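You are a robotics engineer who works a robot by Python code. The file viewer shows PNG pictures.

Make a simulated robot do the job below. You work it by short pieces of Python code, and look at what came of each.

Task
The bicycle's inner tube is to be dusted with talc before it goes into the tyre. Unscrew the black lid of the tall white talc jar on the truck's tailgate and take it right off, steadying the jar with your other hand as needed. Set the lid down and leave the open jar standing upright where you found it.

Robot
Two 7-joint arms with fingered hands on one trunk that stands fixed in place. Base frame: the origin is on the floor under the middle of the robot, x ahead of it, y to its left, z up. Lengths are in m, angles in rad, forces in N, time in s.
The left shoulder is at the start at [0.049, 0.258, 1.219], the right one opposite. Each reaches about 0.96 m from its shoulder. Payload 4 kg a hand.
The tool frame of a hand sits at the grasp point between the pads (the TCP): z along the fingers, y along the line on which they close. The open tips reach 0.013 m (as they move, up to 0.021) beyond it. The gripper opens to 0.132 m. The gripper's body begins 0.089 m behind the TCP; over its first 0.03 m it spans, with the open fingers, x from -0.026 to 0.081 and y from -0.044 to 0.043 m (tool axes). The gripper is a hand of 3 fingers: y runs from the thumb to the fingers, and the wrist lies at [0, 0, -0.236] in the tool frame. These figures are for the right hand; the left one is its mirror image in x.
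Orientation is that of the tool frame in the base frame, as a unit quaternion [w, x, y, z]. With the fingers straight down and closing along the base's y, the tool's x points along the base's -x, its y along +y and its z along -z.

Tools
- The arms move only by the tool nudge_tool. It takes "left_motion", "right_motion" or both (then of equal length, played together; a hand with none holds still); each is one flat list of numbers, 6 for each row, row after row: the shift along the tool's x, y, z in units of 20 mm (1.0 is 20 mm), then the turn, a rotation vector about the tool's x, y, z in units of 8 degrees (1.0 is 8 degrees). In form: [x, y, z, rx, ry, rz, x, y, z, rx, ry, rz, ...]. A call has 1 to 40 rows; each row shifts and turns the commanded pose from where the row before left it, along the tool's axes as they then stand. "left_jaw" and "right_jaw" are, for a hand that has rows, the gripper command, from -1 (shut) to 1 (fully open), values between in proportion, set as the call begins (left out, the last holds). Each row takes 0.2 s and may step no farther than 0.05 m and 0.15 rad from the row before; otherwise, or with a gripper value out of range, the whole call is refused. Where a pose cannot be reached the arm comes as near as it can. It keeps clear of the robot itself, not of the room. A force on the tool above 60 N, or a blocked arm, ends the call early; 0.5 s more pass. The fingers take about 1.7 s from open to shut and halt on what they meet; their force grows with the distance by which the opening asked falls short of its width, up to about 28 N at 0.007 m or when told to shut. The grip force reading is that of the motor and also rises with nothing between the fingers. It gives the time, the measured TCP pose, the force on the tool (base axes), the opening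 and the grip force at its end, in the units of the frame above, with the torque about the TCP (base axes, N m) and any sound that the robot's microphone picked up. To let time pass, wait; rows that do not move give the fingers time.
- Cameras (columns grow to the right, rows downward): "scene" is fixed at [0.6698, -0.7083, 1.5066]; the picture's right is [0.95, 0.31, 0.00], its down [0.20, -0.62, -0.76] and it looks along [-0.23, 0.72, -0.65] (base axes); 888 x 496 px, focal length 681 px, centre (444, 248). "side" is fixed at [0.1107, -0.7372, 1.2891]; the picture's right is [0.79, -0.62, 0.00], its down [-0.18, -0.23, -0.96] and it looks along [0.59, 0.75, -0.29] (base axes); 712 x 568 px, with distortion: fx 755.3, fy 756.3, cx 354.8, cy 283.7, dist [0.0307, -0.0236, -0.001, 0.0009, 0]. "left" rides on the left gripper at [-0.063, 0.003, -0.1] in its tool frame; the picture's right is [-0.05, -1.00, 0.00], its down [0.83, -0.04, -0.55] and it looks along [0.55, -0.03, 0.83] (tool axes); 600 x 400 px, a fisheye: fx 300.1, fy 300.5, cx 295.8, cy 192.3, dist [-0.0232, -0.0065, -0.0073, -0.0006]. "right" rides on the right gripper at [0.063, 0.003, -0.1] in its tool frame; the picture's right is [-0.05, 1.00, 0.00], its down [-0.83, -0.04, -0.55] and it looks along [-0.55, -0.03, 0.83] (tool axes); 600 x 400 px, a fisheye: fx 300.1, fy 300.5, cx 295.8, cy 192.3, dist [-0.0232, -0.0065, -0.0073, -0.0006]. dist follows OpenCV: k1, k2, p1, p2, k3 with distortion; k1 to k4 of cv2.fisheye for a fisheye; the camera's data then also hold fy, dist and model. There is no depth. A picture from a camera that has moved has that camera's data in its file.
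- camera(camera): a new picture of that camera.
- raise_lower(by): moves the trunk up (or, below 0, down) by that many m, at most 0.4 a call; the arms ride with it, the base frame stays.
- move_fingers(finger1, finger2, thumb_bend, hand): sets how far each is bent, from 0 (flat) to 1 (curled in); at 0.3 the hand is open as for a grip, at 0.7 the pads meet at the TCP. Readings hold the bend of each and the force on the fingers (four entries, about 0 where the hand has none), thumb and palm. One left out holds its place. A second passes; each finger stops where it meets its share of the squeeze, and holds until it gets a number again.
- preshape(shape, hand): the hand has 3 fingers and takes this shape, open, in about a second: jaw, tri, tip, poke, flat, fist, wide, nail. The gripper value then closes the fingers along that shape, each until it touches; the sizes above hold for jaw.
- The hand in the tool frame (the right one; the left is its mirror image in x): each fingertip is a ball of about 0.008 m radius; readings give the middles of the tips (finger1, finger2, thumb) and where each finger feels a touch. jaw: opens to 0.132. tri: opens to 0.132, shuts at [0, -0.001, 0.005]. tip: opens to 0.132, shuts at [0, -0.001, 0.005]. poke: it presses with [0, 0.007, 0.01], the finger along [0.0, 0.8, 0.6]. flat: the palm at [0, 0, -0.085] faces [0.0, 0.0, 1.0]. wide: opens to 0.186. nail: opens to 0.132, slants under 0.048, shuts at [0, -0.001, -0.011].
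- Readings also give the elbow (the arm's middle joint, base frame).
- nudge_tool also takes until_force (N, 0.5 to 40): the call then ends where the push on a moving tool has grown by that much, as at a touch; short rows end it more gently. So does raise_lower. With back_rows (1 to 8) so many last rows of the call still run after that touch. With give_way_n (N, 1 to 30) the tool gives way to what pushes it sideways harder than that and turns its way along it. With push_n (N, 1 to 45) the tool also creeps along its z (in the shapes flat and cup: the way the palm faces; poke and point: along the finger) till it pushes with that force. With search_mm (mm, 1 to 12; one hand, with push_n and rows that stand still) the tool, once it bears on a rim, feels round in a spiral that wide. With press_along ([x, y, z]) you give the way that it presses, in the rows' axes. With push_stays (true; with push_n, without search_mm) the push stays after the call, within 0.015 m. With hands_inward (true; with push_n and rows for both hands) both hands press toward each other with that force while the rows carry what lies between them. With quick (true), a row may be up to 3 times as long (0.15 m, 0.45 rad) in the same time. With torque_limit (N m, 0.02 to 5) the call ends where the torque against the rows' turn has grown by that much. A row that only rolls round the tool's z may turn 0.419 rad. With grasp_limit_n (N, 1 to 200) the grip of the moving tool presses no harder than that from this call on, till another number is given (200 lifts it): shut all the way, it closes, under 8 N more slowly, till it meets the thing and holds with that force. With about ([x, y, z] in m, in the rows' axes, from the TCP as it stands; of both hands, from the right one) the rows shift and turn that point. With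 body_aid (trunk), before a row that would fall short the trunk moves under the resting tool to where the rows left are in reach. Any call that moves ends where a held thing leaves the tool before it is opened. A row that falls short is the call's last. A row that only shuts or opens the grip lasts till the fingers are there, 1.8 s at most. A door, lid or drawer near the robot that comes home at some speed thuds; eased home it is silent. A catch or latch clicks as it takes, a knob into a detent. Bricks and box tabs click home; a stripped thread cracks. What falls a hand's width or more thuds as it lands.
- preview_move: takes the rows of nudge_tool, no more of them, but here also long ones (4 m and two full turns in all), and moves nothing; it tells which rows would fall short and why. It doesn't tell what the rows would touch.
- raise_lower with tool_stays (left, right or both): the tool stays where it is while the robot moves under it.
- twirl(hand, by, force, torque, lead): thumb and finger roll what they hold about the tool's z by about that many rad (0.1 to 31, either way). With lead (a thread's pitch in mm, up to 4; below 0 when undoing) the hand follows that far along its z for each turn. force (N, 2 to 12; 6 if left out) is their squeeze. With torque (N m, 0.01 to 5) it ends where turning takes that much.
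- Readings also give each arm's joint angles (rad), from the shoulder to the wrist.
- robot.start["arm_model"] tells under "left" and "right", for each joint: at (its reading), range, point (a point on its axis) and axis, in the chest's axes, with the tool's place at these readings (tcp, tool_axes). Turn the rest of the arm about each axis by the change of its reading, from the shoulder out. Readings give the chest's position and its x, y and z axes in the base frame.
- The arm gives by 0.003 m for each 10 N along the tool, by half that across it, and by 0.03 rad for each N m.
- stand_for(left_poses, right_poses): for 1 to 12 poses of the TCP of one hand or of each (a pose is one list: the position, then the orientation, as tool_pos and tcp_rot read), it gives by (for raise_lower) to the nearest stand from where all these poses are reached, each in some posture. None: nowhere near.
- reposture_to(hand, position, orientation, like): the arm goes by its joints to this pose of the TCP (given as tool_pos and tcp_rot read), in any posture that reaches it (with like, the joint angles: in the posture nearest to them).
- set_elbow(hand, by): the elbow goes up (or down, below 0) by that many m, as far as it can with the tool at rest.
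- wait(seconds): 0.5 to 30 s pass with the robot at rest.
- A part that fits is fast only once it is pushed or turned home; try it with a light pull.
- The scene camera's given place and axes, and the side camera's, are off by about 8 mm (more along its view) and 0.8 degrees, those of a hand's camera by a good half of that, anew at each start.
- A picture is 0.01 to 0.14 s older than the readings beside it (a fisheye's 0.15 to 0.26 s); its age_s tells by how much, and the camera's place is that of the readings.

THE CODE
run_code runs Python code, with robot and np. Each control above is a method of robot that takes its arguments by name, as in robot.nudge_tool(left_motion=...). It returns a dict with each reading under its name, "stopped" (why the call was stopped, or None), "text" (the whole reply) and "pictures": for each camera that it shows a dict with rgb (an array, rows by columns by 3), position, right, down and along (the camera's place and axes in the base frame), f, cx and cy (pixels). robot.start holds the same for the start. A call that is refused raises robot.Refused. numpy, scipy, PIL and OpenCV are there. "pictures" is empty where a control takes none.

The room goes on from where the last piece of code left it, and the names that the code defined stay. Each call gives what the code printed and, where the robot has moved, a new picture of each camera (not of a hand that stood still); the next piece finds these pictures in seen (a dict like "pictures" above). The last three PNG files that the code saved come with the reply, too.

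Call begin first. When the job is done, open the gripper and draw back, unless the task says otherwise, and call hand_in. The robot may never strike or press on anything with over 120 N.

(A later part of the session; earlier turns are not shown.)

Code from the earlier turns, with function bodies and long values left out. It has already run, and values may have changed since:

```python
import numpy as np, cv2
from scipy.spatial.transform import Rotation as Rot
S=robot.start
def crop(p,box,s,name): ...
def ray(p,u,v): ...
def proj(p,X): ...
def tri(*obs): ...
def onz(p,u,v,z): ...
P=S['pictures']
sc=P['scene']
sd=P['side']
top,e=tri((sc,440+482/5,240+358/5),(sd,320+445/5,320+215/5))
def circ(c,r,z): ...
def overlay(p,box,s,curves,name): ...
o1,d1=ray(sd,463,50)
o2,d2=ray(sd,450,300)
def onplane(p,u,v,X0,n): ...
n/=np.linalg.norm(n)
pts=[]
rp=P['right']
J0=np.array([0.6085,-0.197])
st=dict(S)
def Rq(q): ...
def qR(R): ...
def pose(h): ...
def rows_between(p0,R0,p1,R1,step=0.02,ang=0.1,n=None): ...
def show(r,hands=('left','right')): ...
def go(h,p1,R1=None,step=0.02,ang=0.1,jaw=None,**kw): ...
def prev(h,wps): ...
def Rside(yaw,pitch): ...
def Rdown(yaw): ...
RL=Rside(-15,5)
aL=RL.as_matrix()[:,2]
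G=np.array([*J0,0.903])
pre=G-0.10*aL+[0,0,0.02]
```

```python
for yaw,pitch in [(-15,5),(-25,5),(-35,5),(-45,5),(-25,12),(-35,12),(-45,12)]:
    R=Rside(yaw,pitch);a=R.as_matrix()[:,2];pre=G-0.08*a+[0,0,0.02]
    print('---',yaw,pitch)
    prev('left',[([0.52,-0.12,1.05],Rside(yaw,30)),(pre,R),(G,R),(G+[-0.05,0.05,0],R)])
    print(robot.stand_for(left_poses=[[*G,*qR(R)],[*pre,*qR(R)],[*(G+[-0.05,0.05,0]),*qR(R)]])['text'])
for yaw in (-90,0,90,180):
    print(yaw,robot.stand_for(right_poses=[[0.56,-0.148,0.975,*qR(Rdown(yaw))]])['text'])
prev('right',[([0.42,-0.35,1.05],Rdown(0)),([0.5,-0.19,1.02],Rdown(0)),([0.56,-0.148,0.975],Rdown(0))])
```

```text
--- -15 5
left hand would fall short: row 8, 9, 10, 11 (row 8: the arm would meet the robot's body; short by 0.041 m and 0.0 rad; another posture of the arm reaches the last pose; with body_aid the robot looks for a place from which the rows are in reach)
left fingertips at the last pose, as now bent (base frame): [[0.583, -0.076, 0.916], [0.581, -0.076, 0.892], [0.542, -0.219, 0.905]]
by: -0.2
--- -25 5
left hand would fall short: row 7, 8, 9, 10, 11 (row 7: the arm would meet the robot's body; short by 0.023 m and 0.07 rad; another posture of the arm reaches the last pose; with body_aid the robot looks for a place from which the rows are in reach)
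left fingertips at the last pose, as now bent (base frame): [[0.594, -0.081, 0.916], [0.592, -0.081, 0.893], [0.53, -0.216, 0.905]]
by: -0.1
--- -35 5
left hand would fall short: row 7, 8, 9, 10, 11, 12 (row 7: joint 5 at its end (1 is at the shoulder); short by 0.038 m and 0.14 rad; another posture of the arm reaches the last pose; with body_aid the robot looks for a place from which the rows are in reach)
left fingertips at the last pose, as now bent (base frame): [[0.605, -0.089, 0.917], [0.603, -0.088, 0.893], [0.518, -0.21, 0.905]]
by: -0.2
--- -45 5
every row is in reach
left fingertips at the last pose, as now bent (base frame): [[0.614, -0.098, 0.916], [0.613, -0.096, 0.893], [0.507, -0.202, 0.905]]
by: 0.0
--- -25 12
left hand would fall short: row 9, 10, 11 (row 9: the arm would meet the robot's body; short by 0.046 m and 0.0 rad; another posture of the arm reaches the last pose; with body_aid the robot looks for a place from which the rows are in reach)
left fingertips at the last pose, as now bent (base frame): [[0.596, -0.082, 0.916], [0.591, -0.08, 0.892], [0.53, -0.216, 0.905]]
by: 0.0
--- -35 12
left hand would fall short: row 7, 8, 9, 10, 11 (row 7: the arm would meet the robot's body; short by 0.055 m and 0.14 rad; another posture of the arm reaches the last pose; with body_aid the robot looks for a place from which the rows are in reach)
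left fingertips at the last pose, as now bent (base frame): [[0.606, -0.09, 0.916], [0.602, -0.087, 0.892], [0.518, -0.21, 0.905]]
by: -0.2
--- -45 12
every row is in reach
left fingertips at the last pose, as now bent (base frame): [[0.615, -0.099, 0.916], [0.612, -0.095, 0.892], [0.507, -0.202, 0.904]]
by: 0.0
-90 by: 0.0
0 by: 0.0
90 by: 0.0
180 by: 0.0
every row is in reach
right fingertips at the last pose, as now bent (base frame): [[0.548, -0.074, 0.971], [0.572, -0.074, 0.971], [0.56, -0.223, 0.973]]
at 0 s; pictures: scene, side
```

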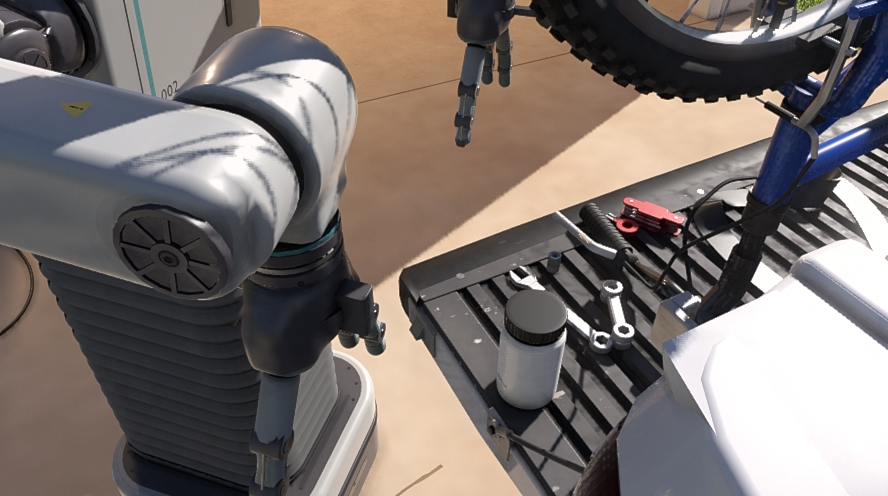

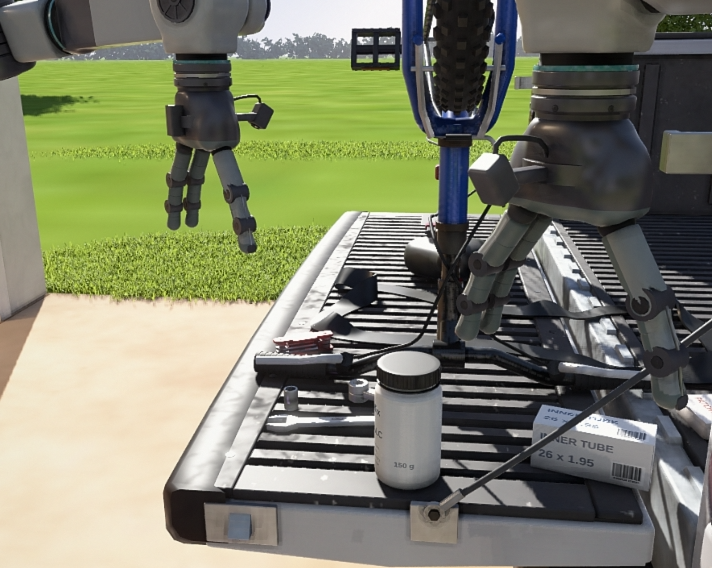

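```python
RL=Rside(-45,12);aL=RL.as_matrix()[:,2]
r=go('left',[0.51,-0.10,1.05],Rside(-45,30))
r=go('left',[0.53,-0.118,0.985],RL,step=0.012,ang=0.06)
```

```text
t 3.6 stopped None
left pos [0.509, -0.0975, 1.0514] z [ 0.611 -0.615 -0.498] y [ 0.707  0.707 -0.005] F [0.6, 0.0, -0.4] T [-0.03, 0.01, -0.01] open 0.1318 grip 0.1
    ff [0.1, 0.0, 0.0, 0.0, 0.0, 0.0] q [1.798, 0.571, -1.679, 2.098, -2.436, 0.815, -0.407] elbow [0.3483, 0.4144, 1.2551]
t 6.3 stopped None
left pos [0.5308, -0.1175, 0.9855] z [ 0.691 -0.692 -0.208] y [0.708 0.706 0.006] F [1.8, -0.4, -0.2] T [-0.01, -0.04, 0.01] open 0.1318 grip 0.0
    ff [0.0, 0.1, 0.0, 0.0, 0.1, 0.1] q [0.557, 0.417, -0.822, 2.025, -2.854, 0.637, -1.234] elbow [0.2037, 0.3726, 0.9378]
at 6 s; pictures: scene, left, side
```

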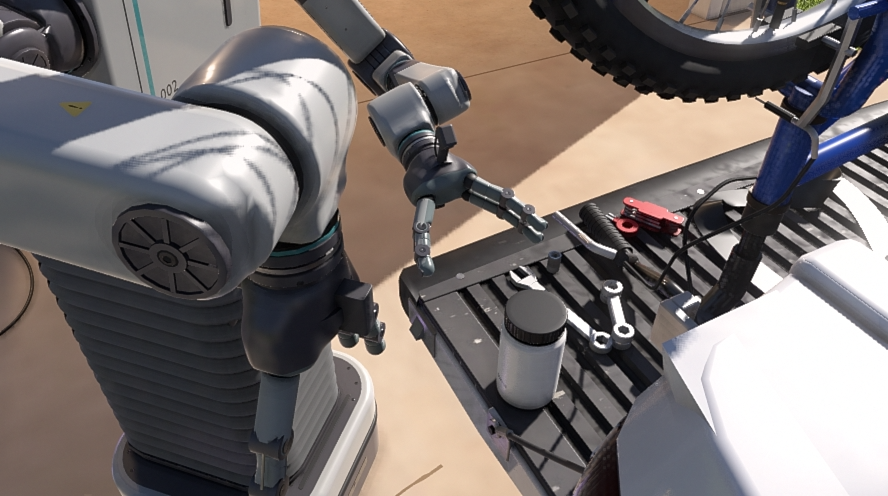

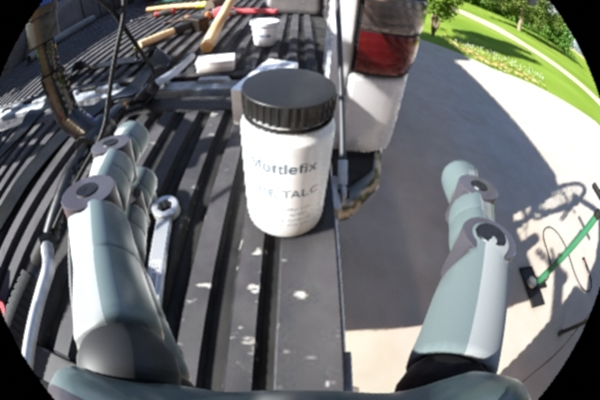

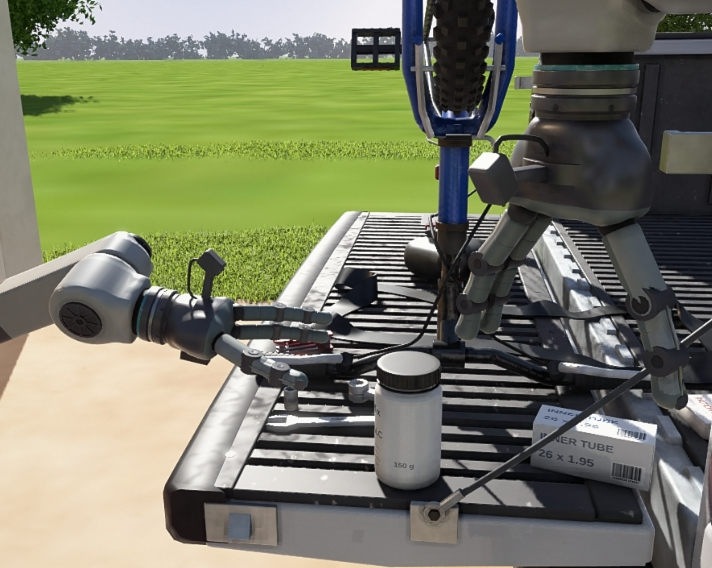

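```python
L1=seen['left']
def jarcurves(c,dz=0): return [circ(c,.033,.982+dz),circ(c,.033,.964+dz),circ(c,.0355,.950+dz),circ(c,.0355,.862+dz),circ(c,.029,.851+dz)]
def tips(h):
    p,R=pose(h);return p+R.apply(np.array(st[h+'_fingertips']))
def ball(p,X,r=.008):
    a=np.linspace(0,2*np.pi,30);d=X-p['position'];d/=np.linalg.norm(d);u=np.cross(d,p['down']);u/=np.linalg.norm(u);v=np.cross(d,u)
    return X+r*(np.outer(np.cos(a),u)+np.outer(np.sin(a),v))
overlay(L1,(90,40,510,260),4,jarcurves(J0)+[ball(L1,t) for t in tips('left')],'a.png')
overlay(seen['scene'],(380,180,620,420),5,jarcurves(J0)+[ball(sc,t) for t in tips('left')],'b.png')
overlay(seen['side'],(140,230,460,510),4,jarcurves(J0)+[ball(sd,t) for t in tips('left')],'c.png')
```

```text
at 6 s; pictures: a.png, b.png, c.png
```

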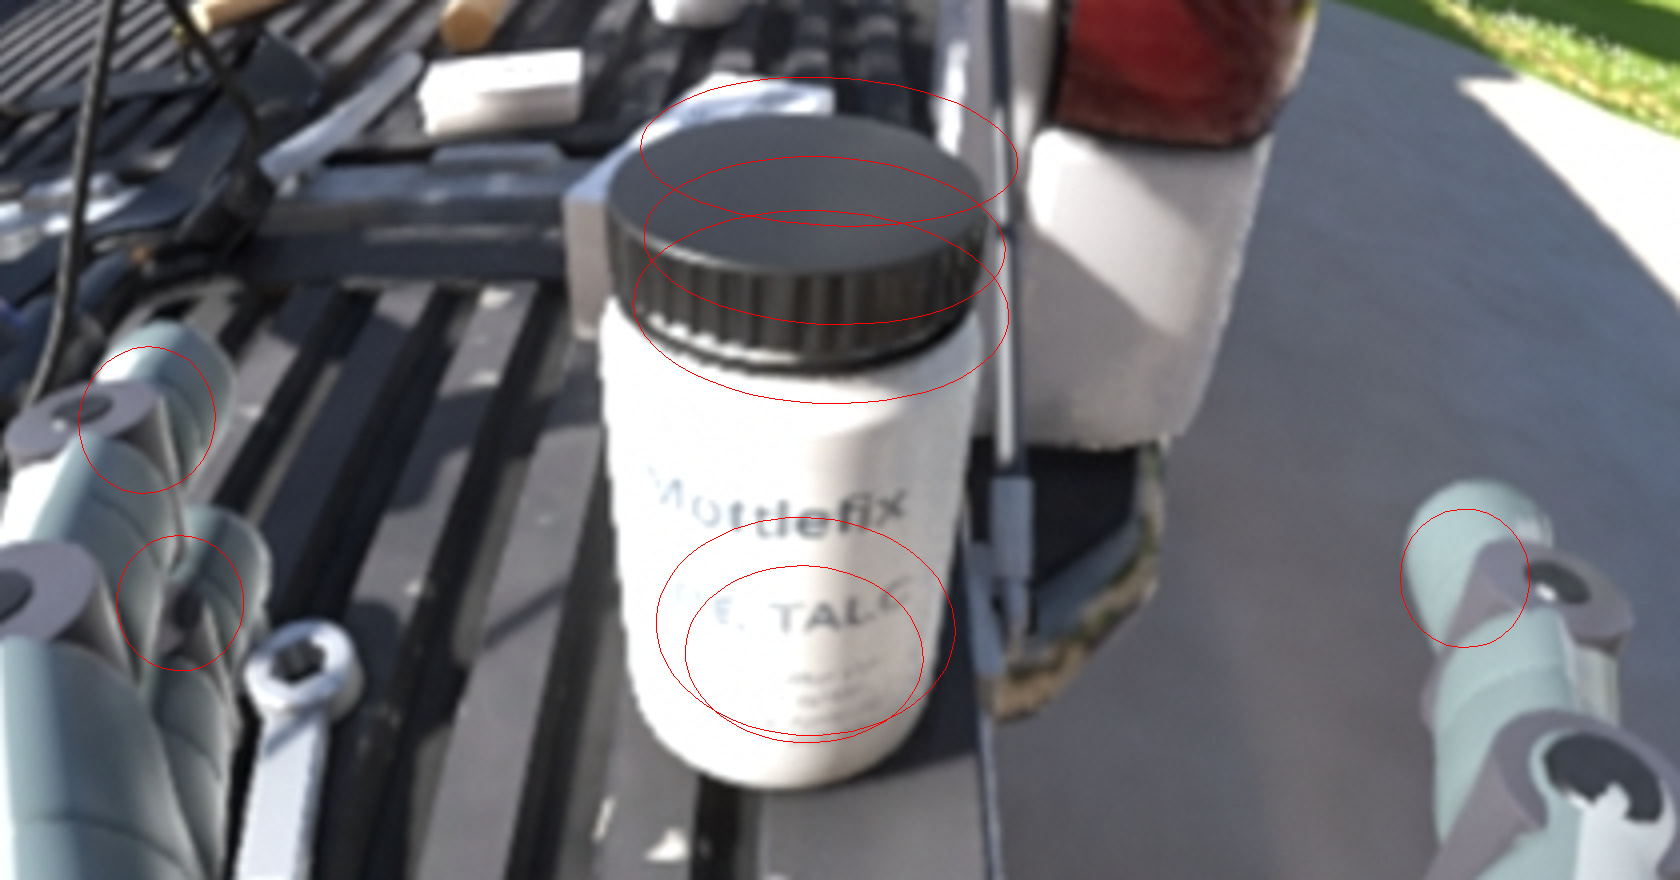

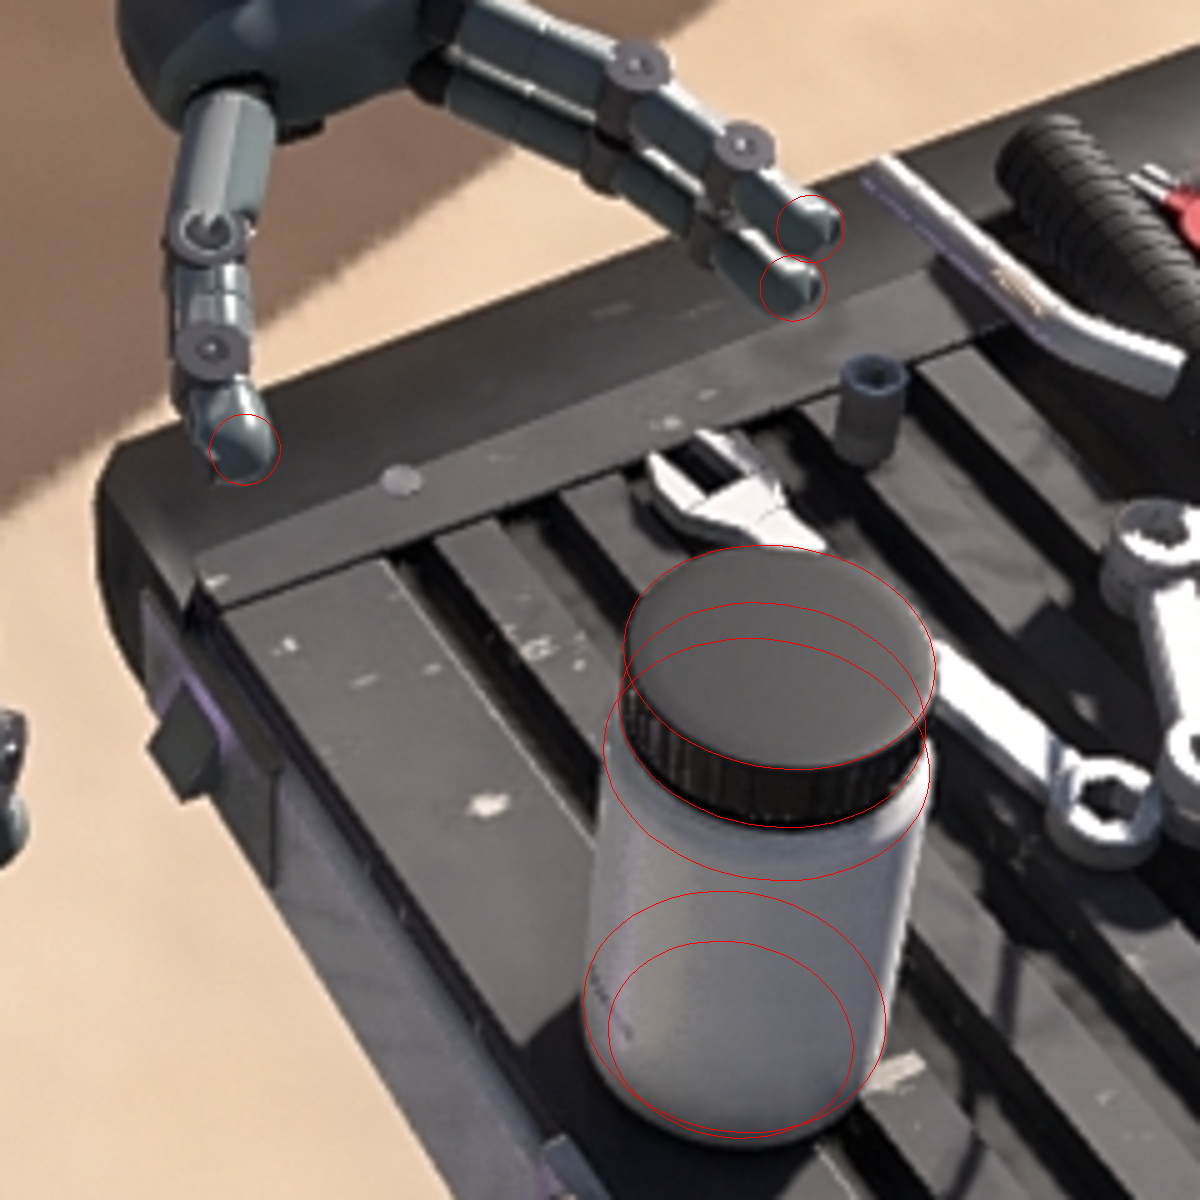

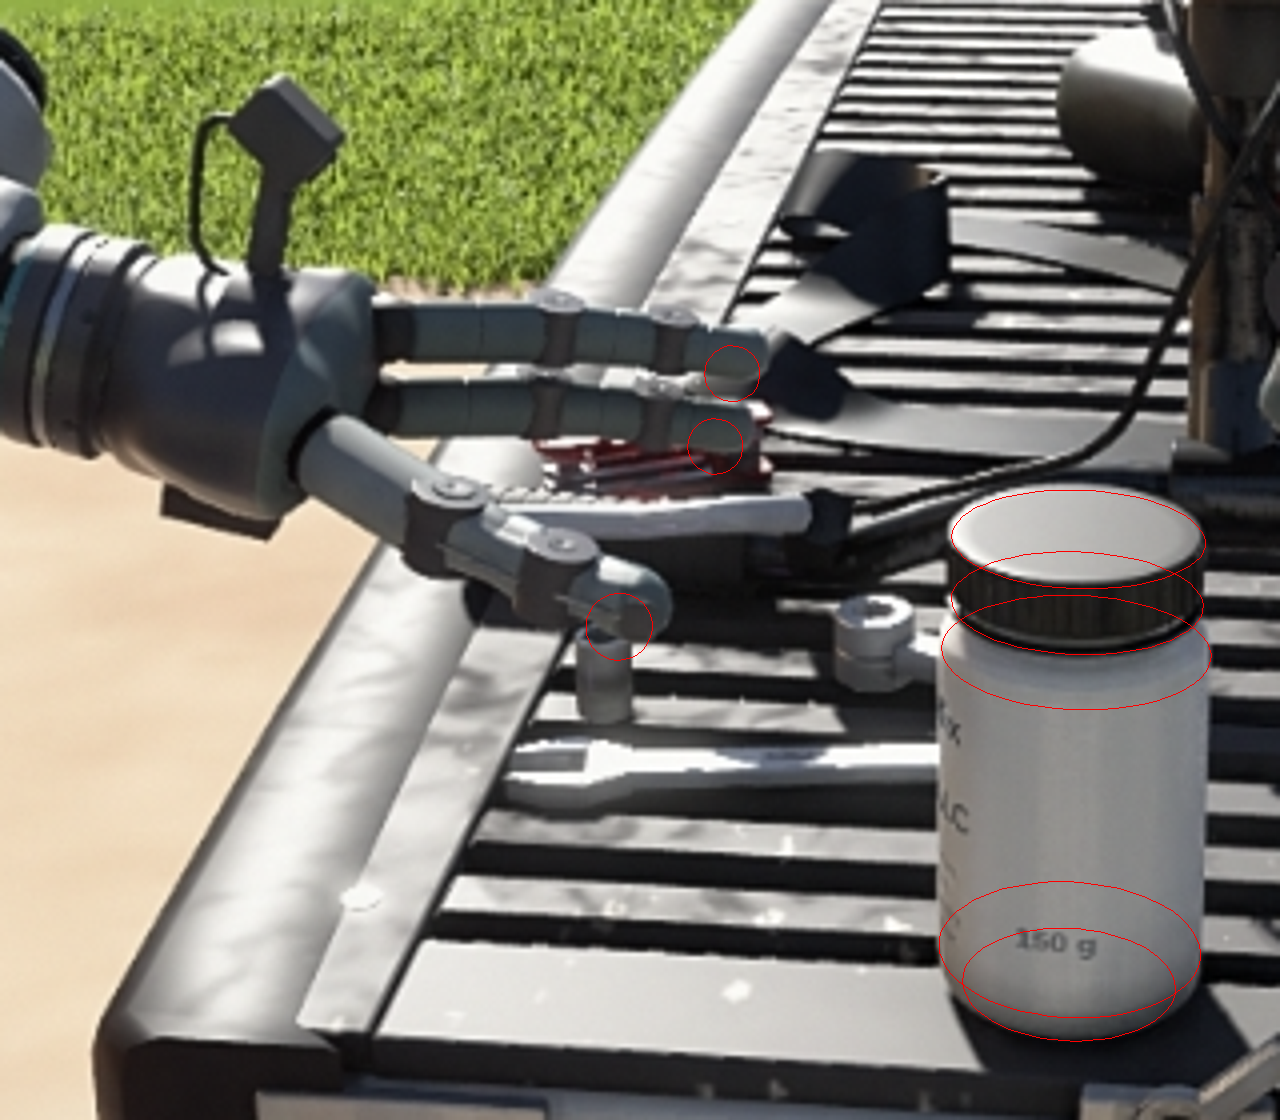

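```python
from scipy.optimize import least_squares
def adj(p,x,hand=False):
    q=dict(p);B=np.stack([p['right'],p['down'],p['along']],1)
    q['position']=p['position']+B@x[:3];B2=B@Rot.from_rotvec(x[3:]).as_matrix()
    q['right'],q['down'],q['along']=B2.T;return q
T1=tips('left');T0l=np.array(S['left_tool_pos'])+Rq(S['left_tcp_rot']).apply(np.array(S['left_fingertips']))
T0r=np.array(S['right_tool_pos'])+Rq(S['right_tcp_rot']).apply(np.array(S['right_fingertips']))
def c_(b,s,pts): return np.array(pts,float)/s+b
known=[('scene',sc,T1,c_((380,180),5,[(808,226),(790,285),(238,448)])),
('side',sd,T1,c_((140,230),4,[(740,355),(722,430),(636,603)])),
('left',L1,T1,c_((90,40),4,[(170,392),(208,572),(1480,548)])),
('scene',sc,T0l[[2]],c_((0,0),2,[(925,277)])),
('side',sd,T0l,c_((0,0),2,[(383,440),(347,446),(496,488)])),
('side',sd,T0r,c_((0,0),2,[(933,657),(980,647),(1340,787)])),
('right',rp,T0r[[0,2]],c_((0,0),3,[(1402,470),(405,572)]))]
rims=[('scene',sc,c_((440,240),5,[(328,345),(380,270),(470,246),(570,278),(636,370),(590,446),(495,468),(390,432)])),
('side',sd,c_((320,320),5,[(286,215),(350,168),(440,155),(540,172),(604,222),(550,266),(450,279),(340,258)])),
('left',L1,c_((90,40),4,[(610,192),(680,133),(800,114),(920,138),(988,200),(930,252),(805,272),(670,245)]))]
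feats=[[('scene',sc,(380+488/5,180+804/5)),('side',sd,(140+735/4,230+990/4)),('left',L1,(300.5,294.5)),('right',rp,(1537/3,320/3))],
[('scene',sc,(492,429)),('side',sd,(433.5,514.5)),('right',rp,(1326/3,398/3))],
[('scene',sc,(380+1108/5,180+797/5)),('left',L1,(90+302/4,40+660/4))],
[('scene',sc,(380+402/5,180+480/5)),('side',sd,(140+360/4,230+896/4)),('right',rp,(1677/3,250/3))]]
ci={'scene':0,'side':1,'left':2,'right':3}
F0=np.array([tri(*[(p,*uv) for _,p,uv in f])[0] for f in feats])
def cdist(p,C,pts):
    uv=proj(p,C);a,b=uv[:-1],uv[1:];out=[]
    for q in pts:
        t=np.clip(((q-a)*(b-a)).sum(1)/((b-a)**2).sum(1),0,1);d=q-(a+t[:,None]*(b-a));i=np.argmin((d**2).sum(1))
        e=(b-a)[i];out.append((d[i,0]*e[1]-d[i,1]*e[0])/np.linalg.norm(e))
    return np.array(out)
def res(x):
    C=x[:24].reshape(4,6);lid=x[24:28];F=x[28:].reshape(-1,3);o=[]
    for k,i in ci.items():
        s=1 if i<2 else .6
        o+=list(C[i,:3]/(np.array([.005,.005,.008])*s))+list(C[i,3:]/(.009*s))
    for k,p,X,uv in known:o+=list((proj(adj(p,C[ci[k]]),X)-uv).ravel()/1.2)
    for k,p,uv in rims:o+=list(cdist(adj(p,C[ci[k]]),circ(lid,lid[3],lid[2]),uv)/.7)
    for f,X in zip(feats,F):
        for k,p,uv in f:o+=list((proj(adj(p,C[ci[k]]),X)[0]-uv)/1.)
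    return np.array(o)
sol=least_squares(res,np.r_[np.zeros(24),top,.033,F0.ravel()],x_scale=.005,loss='soft_l1')
CAL=sol.x[:24].reshape(4,6);print(CAL);print('lid',sol.x[24:28]);print(sol.x[28:].reshape(-1,3));print(sol.fun.round(1))
def cal(k,p):return adj(p,CAL[ci[k]])
J0=sol.x[24:26].copy();ZL=sol.x[26];dz=ZL-.982
overlay(cal('left',L1),(90,40,510,260),4,jarcurves(J0,dz)+[ball(L1,t) for t in tips('left')],'a.png')
```

```text
[[ 0.0001  0.0001 -0.0032 -0.0015  0.0022 -0.004 ]
 [-0.0018  0.0035  0.0001 -0.0036 -0.0009  0.0073]
 [-0.0025  0.0037 -0.0013  0.0026 -0.0006  0.0003]
 [-0.0015 -0.0041  0.0011 -0.001   0.0012 -0.0062]]
lid [ 0.6109 -0.1888  0.9728  0.0332]
[[ 0.5355 -0.1347  0.839 ]
 [ 0.5859 -0.2563  0.8348]
 [ 0.687  -0.0952  0.8525]
 [ 0.4786 -0.0274  0.8415]]
[ 0.   0.  -0.4 -0.2  0.2 -0.4 -0.4  0.7  0.  -0.4 -0.1  0.8 -0.8  1.2 -0.3  0.5 -0.1  0.  -0.5 -1.4  0.2 -0.2  0.2 -1.2 -1.2 -0.  -1.  -0.  -0.1 -0.8  0.5
 -0.7  0.9 -1.2 -0.7 -0.1  0.7 -0.4 -1.   0.6 -0.5  0.4  0.5 -0.1  0.8  0.5  0.  -0.2 -0.2  0.6  0.3  1.  -0.8 -0.6  0.5 -0.2 -0.2 -1.8  0.1  0.9 -0.6  0.3
 -0.4  1.   0.1 -0.3  0.1  1.5 -0.4  0.3 -0.4  0.2 -0.7 -0.1  0.   0.9 -0.9  1.1  0.2  0.5 -0.6  0.5 -0.2  0.8  0.9  0.  -0.1  0.1  0.5  0.2  0.2  0.3 -0.1
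  0.3 -0.  -0.1  0.2  0.1  0.1 -0.1  0.1  0.   0.   0.2 -0.1 -0.2 -0.1 -0. ]
at 6 s; pictures: a.png
```

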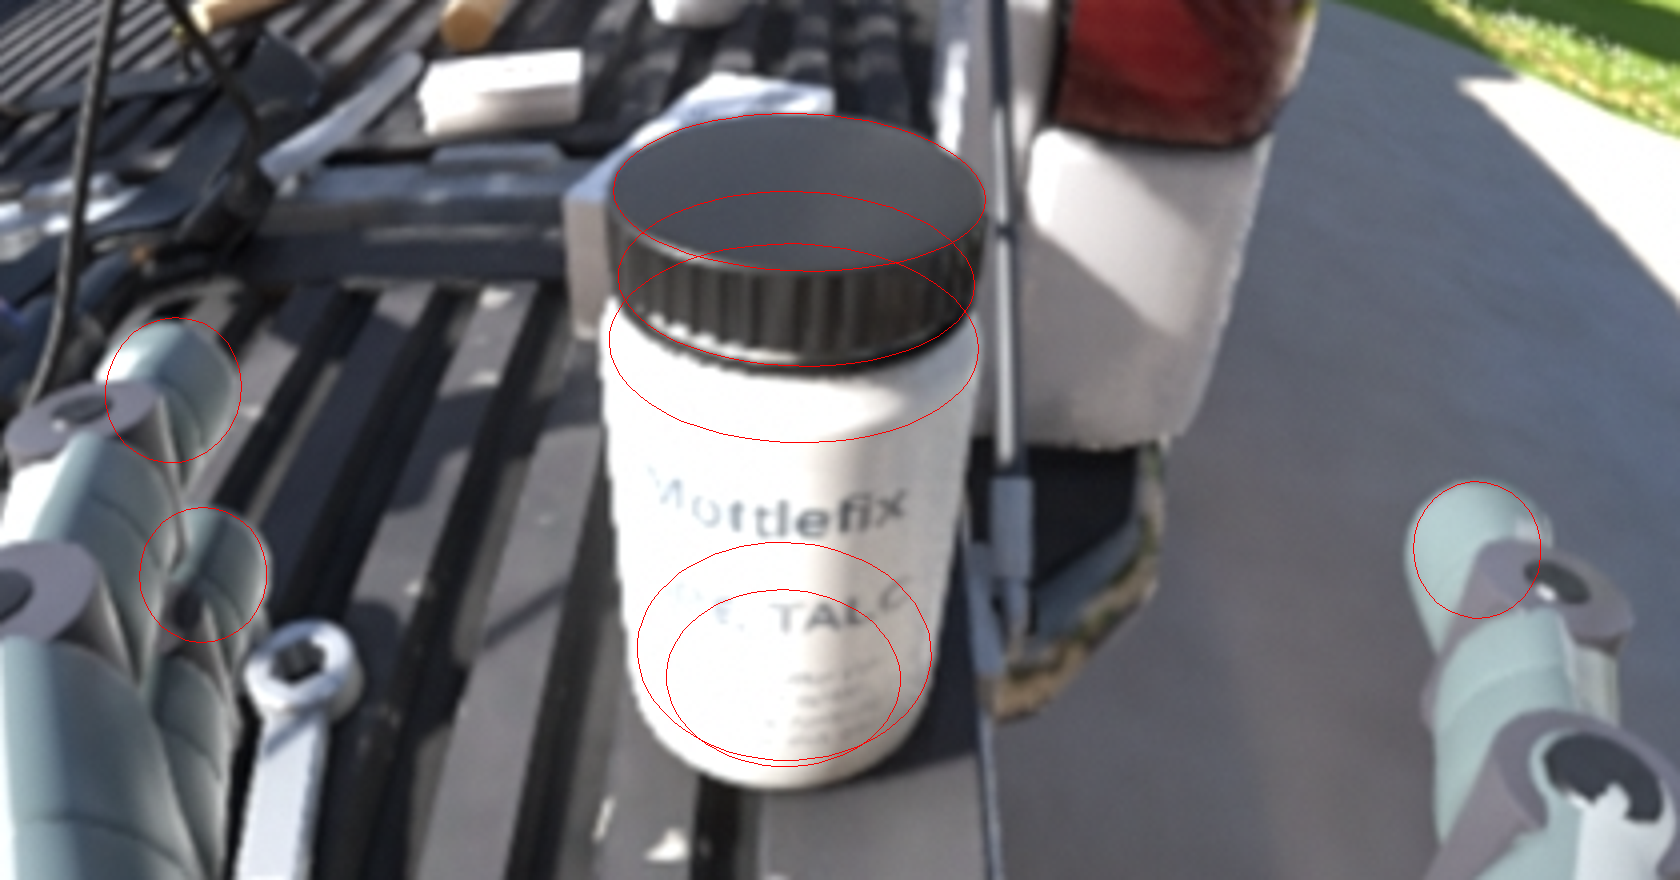

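```python
ZT=0.839
G=np.array([*J0,0.895])
prev('left',[(G-0.09*aL,RL),(G,RL),(G+[-0.05,0.05,0.01],RL)])
r=go('left',G-0.09*aL,RL,step=0.01,until_force=6)
if not r['stopped']: r=go('left',G-0.035*aL,RL,step=0.01,until_force=5)
```

```text
every row is in reach
left fingertips at the last pose, as now bent (base frame): [[0.618, -0.093, 0.915], [0.614, -0.089, 0.892], [0.51, -0.196, 0.904]]
t 10.5 stopped None
left pos [0.549, -0.1293, 0.9137] z [ 0.691 -0.693 -0.207] y [ 0.708  0.707 -0.005] F [0.2, 0.7, -0.2] T [-0.01, 0.0, -0.03] open 0.1318 grip 0.0
    ff [0.1, 0.1, 0.0, 0.0, 0.0, 0.0] q [0.391, 0.295, -0.735, 1.813, -2.744, 0.44, -1.552] elbow [0.1609, 0.3362, 0.9054]
t 13.1 stopped None
left pos [0.5847, -0.1642, 0.9022] z [ 0.691 -0.692 -0.211] y [0.708 0.706 0.005] F [0.7, 0.6, 0.0] T [0.0, 0.01, -0.01] open 0.1318 grip 0.0
    ff [0.0, 0.1, 0.0, 0.1, 0.0, 0.0] q [0.452, 0.159, -0.726, 1.611, -2.679, 0.398, -1.696] elbow [0.183, 0.291, 0.905]
at 13 s; pictures: scene, left, side
```

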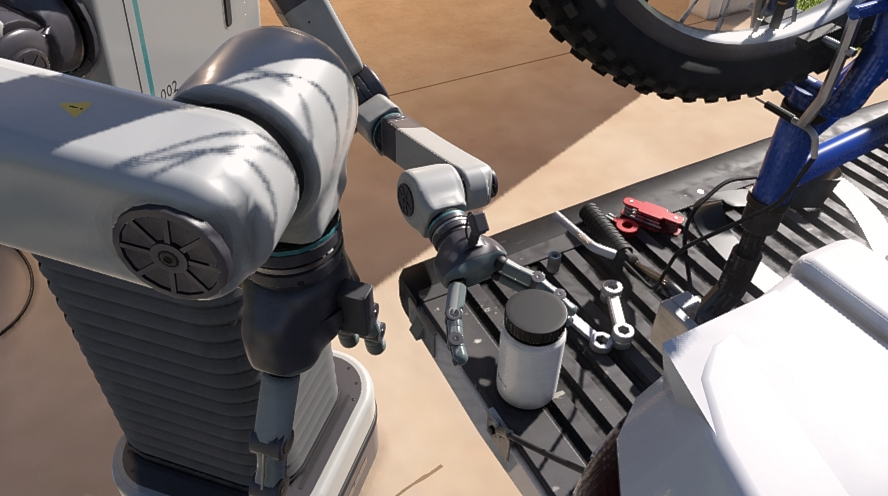

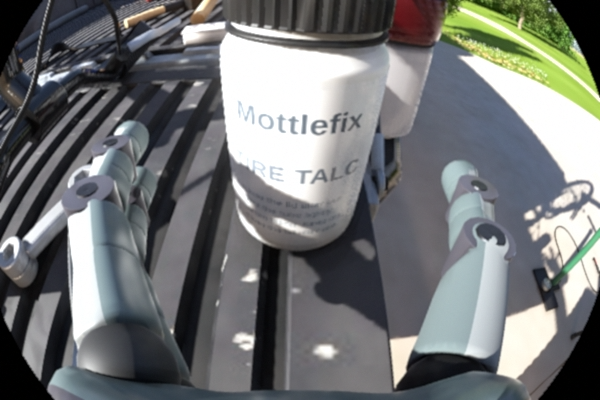

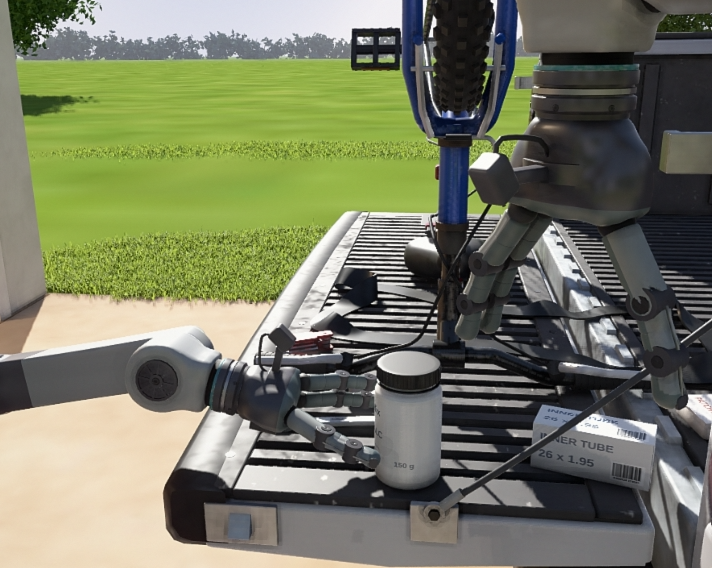

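```python
L2=seen['left']
def jarcurves(c,dz=0): return [circ(c,.0335,.973+dz),circ(c,.0335,.955+dz),circ(c,.036,.943+dz),circ(c,.036,.850+dz),circ(c,.029,.839+dz)]
overlay(cal('left',L2),(90,0,510,280),3,jarcurves(J0),'a.png')
r=go('left',G+0.001*aL,RL,step=0.008,until_force=4)
r=show(robot.nudge_tool(left_motion=[0]*6,left_jaw=0.4),('left',))
print(r['left_fingertips'])
Lp=robot.camera(camera='left')['pictures']['left']
overlay(cal('left',Lp),(0,0,600,400),2,jarcurves(J0)+[ball(Lp,t) for t in tips('left')],'b.png')
```

```text
t 15.0 stopped None
left pos [0.6123, -0.1888, 0.8928] z [ 0.696 -0.687 -0.206] y [0.703 0.712 0.001] F [0.2, 0.0, 0.5] T [-0.01, 0.01, 0.0] open 0.1318 grip 0.1
    ff [0.0, 0.0, 0.1, 0.1, 0.0, 0.0] q [0.525, 0.086, -0.75, 1.459, -2.679, 0.34, -1.696] elbow [0.2033, 0.2662, 0.9144]
t 16.7 stopped None
left pos [0.6131, -0.1884, 0.894] z [ 0.696 -0.687 -0.206] y [0.703 0.712 0.001] F [-0.1, 0.2, -0.6] T [-0.01, 0.02, 0.0] open 0.0884 grip 0.1
    ff [0.0, 0.0, 0.1, 0.1, 0.0, 0.0] q [0.527, 0.086, -0.75, 1.457, -2.677, 0.342, -1.696] elbow [0.2033, 0.2683, 0.9136]
[[-0.0112, 0.0529, 0.0044], [0.0123, 0.0528, 0.0048], [-0.0004, -0.0542, 0.0044]]
at 17 s; pictures: scene, left, side, a.png, b.png
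```

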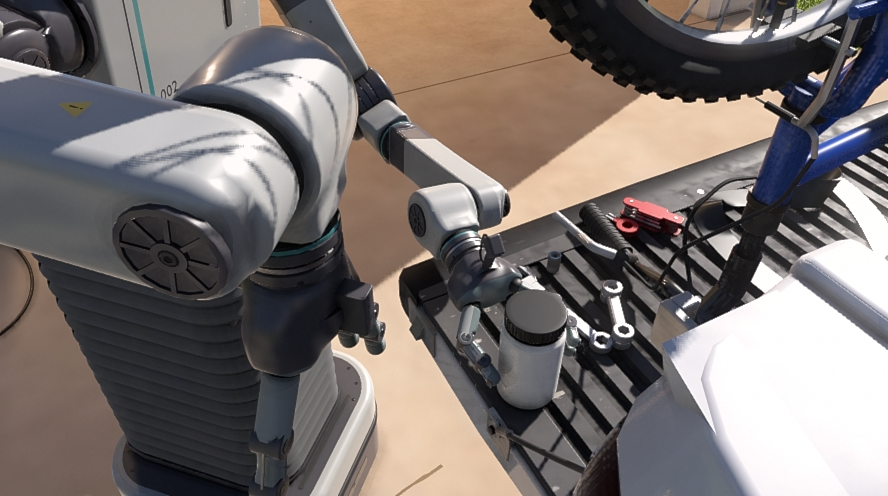

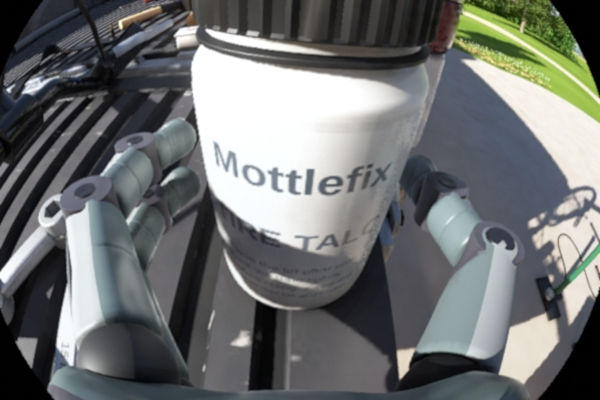

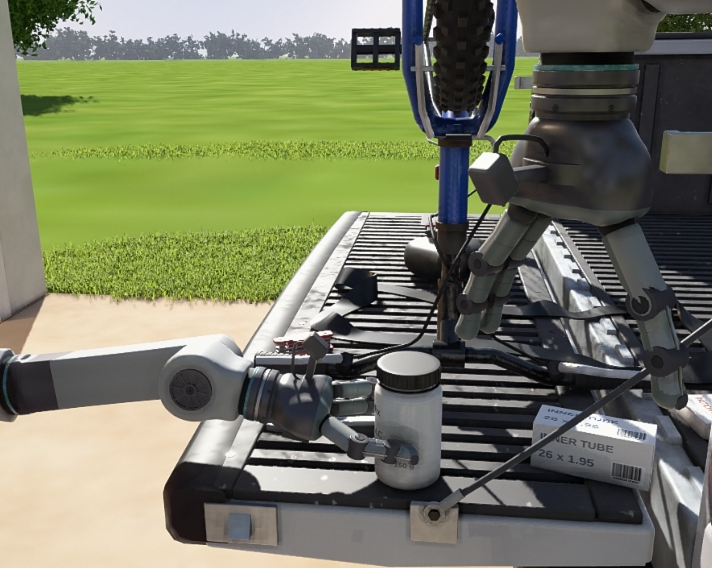

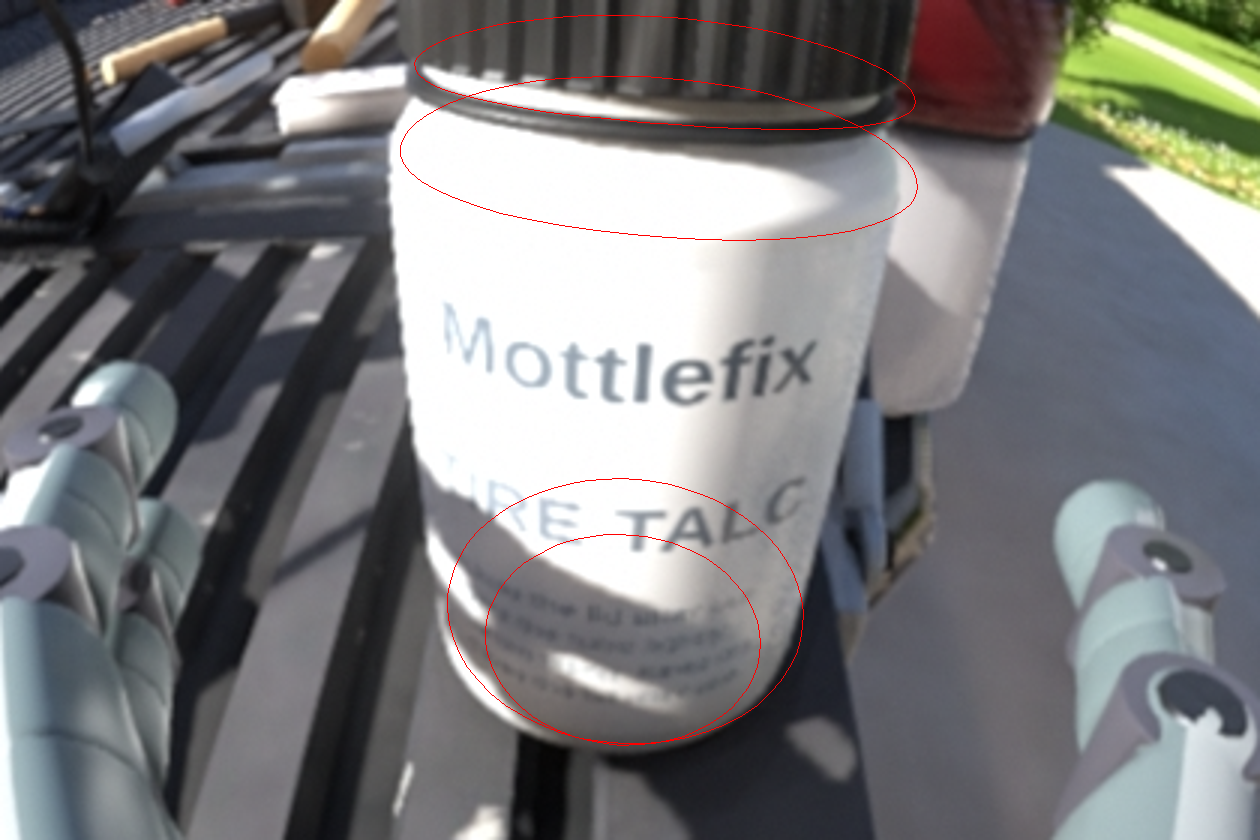

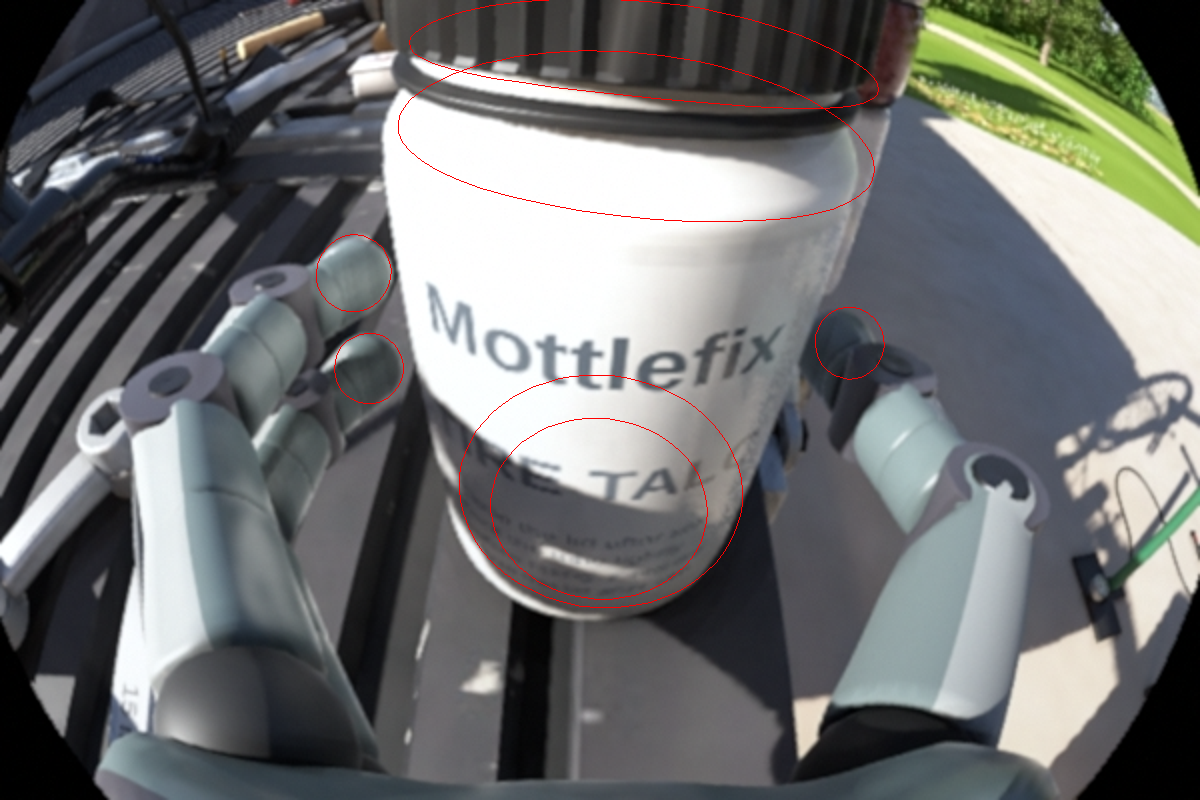

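```python
def rel(h,d,n=1,jaw=None,**kw):
    p,R=pose(h);row=list(R.inv().apply(np.array(d,float)/n)/0.02)+[0,0,0]
    a={h+'_motion':[float(x) for x in row]*n}
    if jaw is not None:a[h+'_jaw']=jaw
    return show(robot.nudge_tool(**a,**kw),(h,))
r=rel('left',[-0.0021,0.0021,0])
r=show(robot.nudge_tool(left_motion=[0]*18,left_jaw=-1,grasp_limit_n=6),('left',))
print(r['left_fingertips'])
r=show(robot.nudge_tool(left_motion=[0]*18,left_jaw=-1,grasp_limit_n=200),('left',))
print(r['text'])
```

```text
t 17.5 stopped None
left pos [0.6113, -0.1859, 0.8928] z [ 0.696 -0.687 -0.206] y [0.703 0.712 0.001] F [1.1, -1.0, -0.5] T [-0.03, -0.02, 0.0] open 0.09 grip 0.0
    ff [0.0, 0.0, 0.1, 0.1, 0.1, 0.0] q [0.52, 0.093, -0.749, 1.47, -2.679, 0.344, -1.696] elbow [0.2045, 0.2689, 0.9147]
t 19.5 stopped None
left pos [0.6113, -0.1861, 0.8927] z [ 0.696 -0.687 -0.206] y [0.703 0.712 0.001] F [0.1, -0.1, -0.5] T [0.02, -0.01, 0.02] open 0.0659 grip 6.0
    ff [3.1, 3.0, 0.0, 0.1, 6.1, 0.1] q [0.52, 0.091, -0.749, 1.47, -2.679, 0.344, -1.696] elbow [0.2045, 0.2689, 0.9147]
[[-0.0117, 0.0386, 0.0053], [0.0117, 0.0394, 0.0045], [-0.0002, -0.0437, 0.004]]
t 20.2 stopped None
left pos [0.6111, -0.186, 0.8928] z [ 0.696 -0.687 -0.206] y [0.703 0.712 0.001] F [0.0, -0.7, -0.3] T [0.0, 0.06, -0.01] open 0.0629 grip 27.9
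    ff [13.6, 13.9, 0.0, 0.0, 27.2, 0.0] q [0.52, 0.091, -0.747, 1.471, -2.679, 0.346, -1.696] elbow [0.2031, 0.2675, 0.9142]
t: 20.2
left_tool_pos: [0.6111, -0.186, 0.8928]
left_tcp_rot: [0.583, 0.295, 0.718, -0.239]
left_ft_force: [0.0, -0.7, -0.3]
left_mean force: [0.04, -0.42, 0.15]
left_torque: [0.0, 0.06, -0.01]
left_opening: 0.0629
left_gripper_force: 27.9
left_shape: jaw
left_bend: [0.51, 0.51, 0.5]
left_finger forces: [13.6, 13.9, 0.0, 0.0, 27.2, 0.0]
left_fingertips: [[-0.0117, 0.0386, 0.0053], [0.0117, 0.0387, 0.0047], [-0.0001, -0.042, 0.004]]
left_touch: [[-0.011, 0.0338, 0.0024], [0.0115, 0.0344, 0.0057], [-0.0002, -0.0369, 0.0012]]
left_joint angles: [0.52, 0.091, -0.747, 1.471, -2.679, 0.346, -1.696]
left_elbow: [0.2031, 0.2675, 0.9142]
right_tool_pos: [0.4992, -0.4584, 1.1012]
right_tcp_rot: [-0.001, 0.0, 1.0, 0.001]
right_ft_force: [-0.2, -0.1, -1.1]
right_mean force: [0.28, 0.03, 0.15]
right_torque: [-0.01, 0.0, 0.0]
right_opening: 0.132
right_gripper_force: 0.0
right_shape: jaw
right_bend: [0.3, 0.3, 0.3]
right_finger forces: [0.1, 0.1, 0.0, 0.1, 0.0, 0.0]
right_fingertips: [[0.0119, 0.0739, 0.0054], [-0.0117, 0.074, 0.0055], [0.0, -0.0753, 0.0041]]
right_joint angles: [-0.187, 2.138, 0.176, 1.607, -1.03, 1.398, 1.698]
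right_elbow: [0.1322, -0.54, 1.3895]
left joints allow a turn about the tool's z of: [1.571, -0.873]
trunk travel left (down, up): [-0.25, 0.212]
chest position: [0.0119, -0.0026, 1.2223]
chest axes: [[0.9929, 0.0002, -0.1188], [0.0, 1.0, 0.002], [0.1188, -0.002, 0.9929]]
at 20 s; pictures: scene, left, side
```

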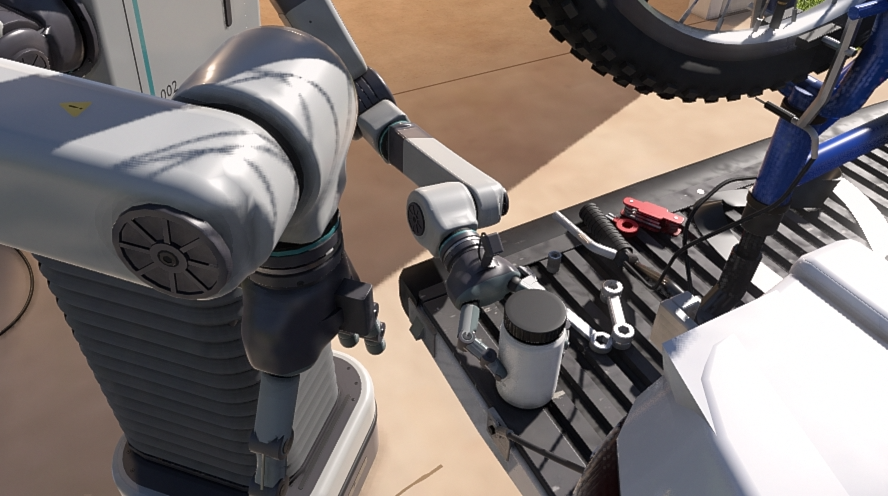

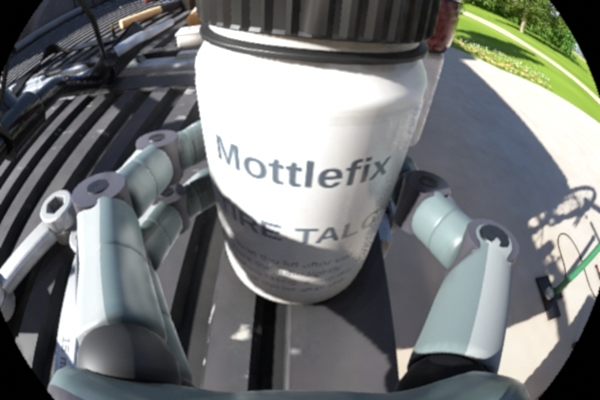

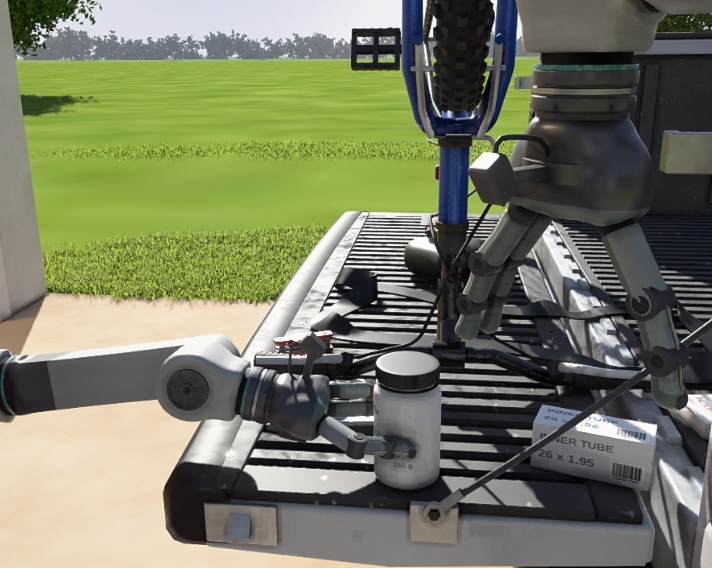

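```python
HOME_L,HOME_R=pose('left');print(HOME_L)
scc=cal('scene',sc);sdc=cal('side',sd)
print('band corner',onz(scc,380+222/5,180+606/5,ZT),onz(scc,380+385/5,180+558/5,ZT),onz(scc,380+560/5,180+487/5,ZT))
SH=np.array([-1,1,0])/np.sqrt(2)*0.115
prev('left',[(HOME_L+[0,0,.008],HOME_R),(HOME_L+[0,0,.008]+SH,HOME_R),(HOME_L+SH,HOME_R)])
r=rel('left',[0,0,0.009],3)
r=show(robot.wait(seconds=0.6),('left',));print(r['left_mean force'] if 'left_mean force' in r else r['text'])
```

```text
[ 0.6111 -0.186   0.8928]
band corner [ 0.4453 -0.0883  0.839 ] [ 0.4824 -0.0564  0.839 ] [ 0.5216 -0.0132  0.839 ]
every row is in reach
left fingertips at the last pose, as now bent (base frame): [[0.562, -0.082, 0.905], [0.559, -0.079, 0.882], [0.503, -0.137, 0.894]]
t 21.2 stopped None
left pos [0.6108, -0.1862, 0.9033] z [ 0.696 -0.687 -0.206] y [0.703 0.712 0.001] F [0.1, -0.2, -1.8] T [0.0, -0.01, 0.0] open 0.0617 grip 27.7
    ff [12.3, 13.7, 0.0, 0.0, 26.7, 0.1] q [0.518, 0.089, -0.737, 1.494, -2.686, 0.37, -1.695] elbow [0.2029, 0.2688, 0.9149]
t 21.8 stopped None
left pos [0.6108, -0.1862, 0.9029] z [ 0.696 -0.687 -0.206] y [0.703 0.712 0.001] F [0.5, 0.6, -2.3] T [0.0, -0.02, 0.0] open 0.0617 grip 28.2
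    ff [12.4, 13.8, 0.0, 0.0, 26.6, 0.1] q [0.518, 0.089, -0.737, 1.494, -2.686, 0.37, -1.695] elbow [0.2029, 0.2688, 0.9149]
[-0.03, 0.13, -1.81]
at 22 s; pictures: scene, left, side
```

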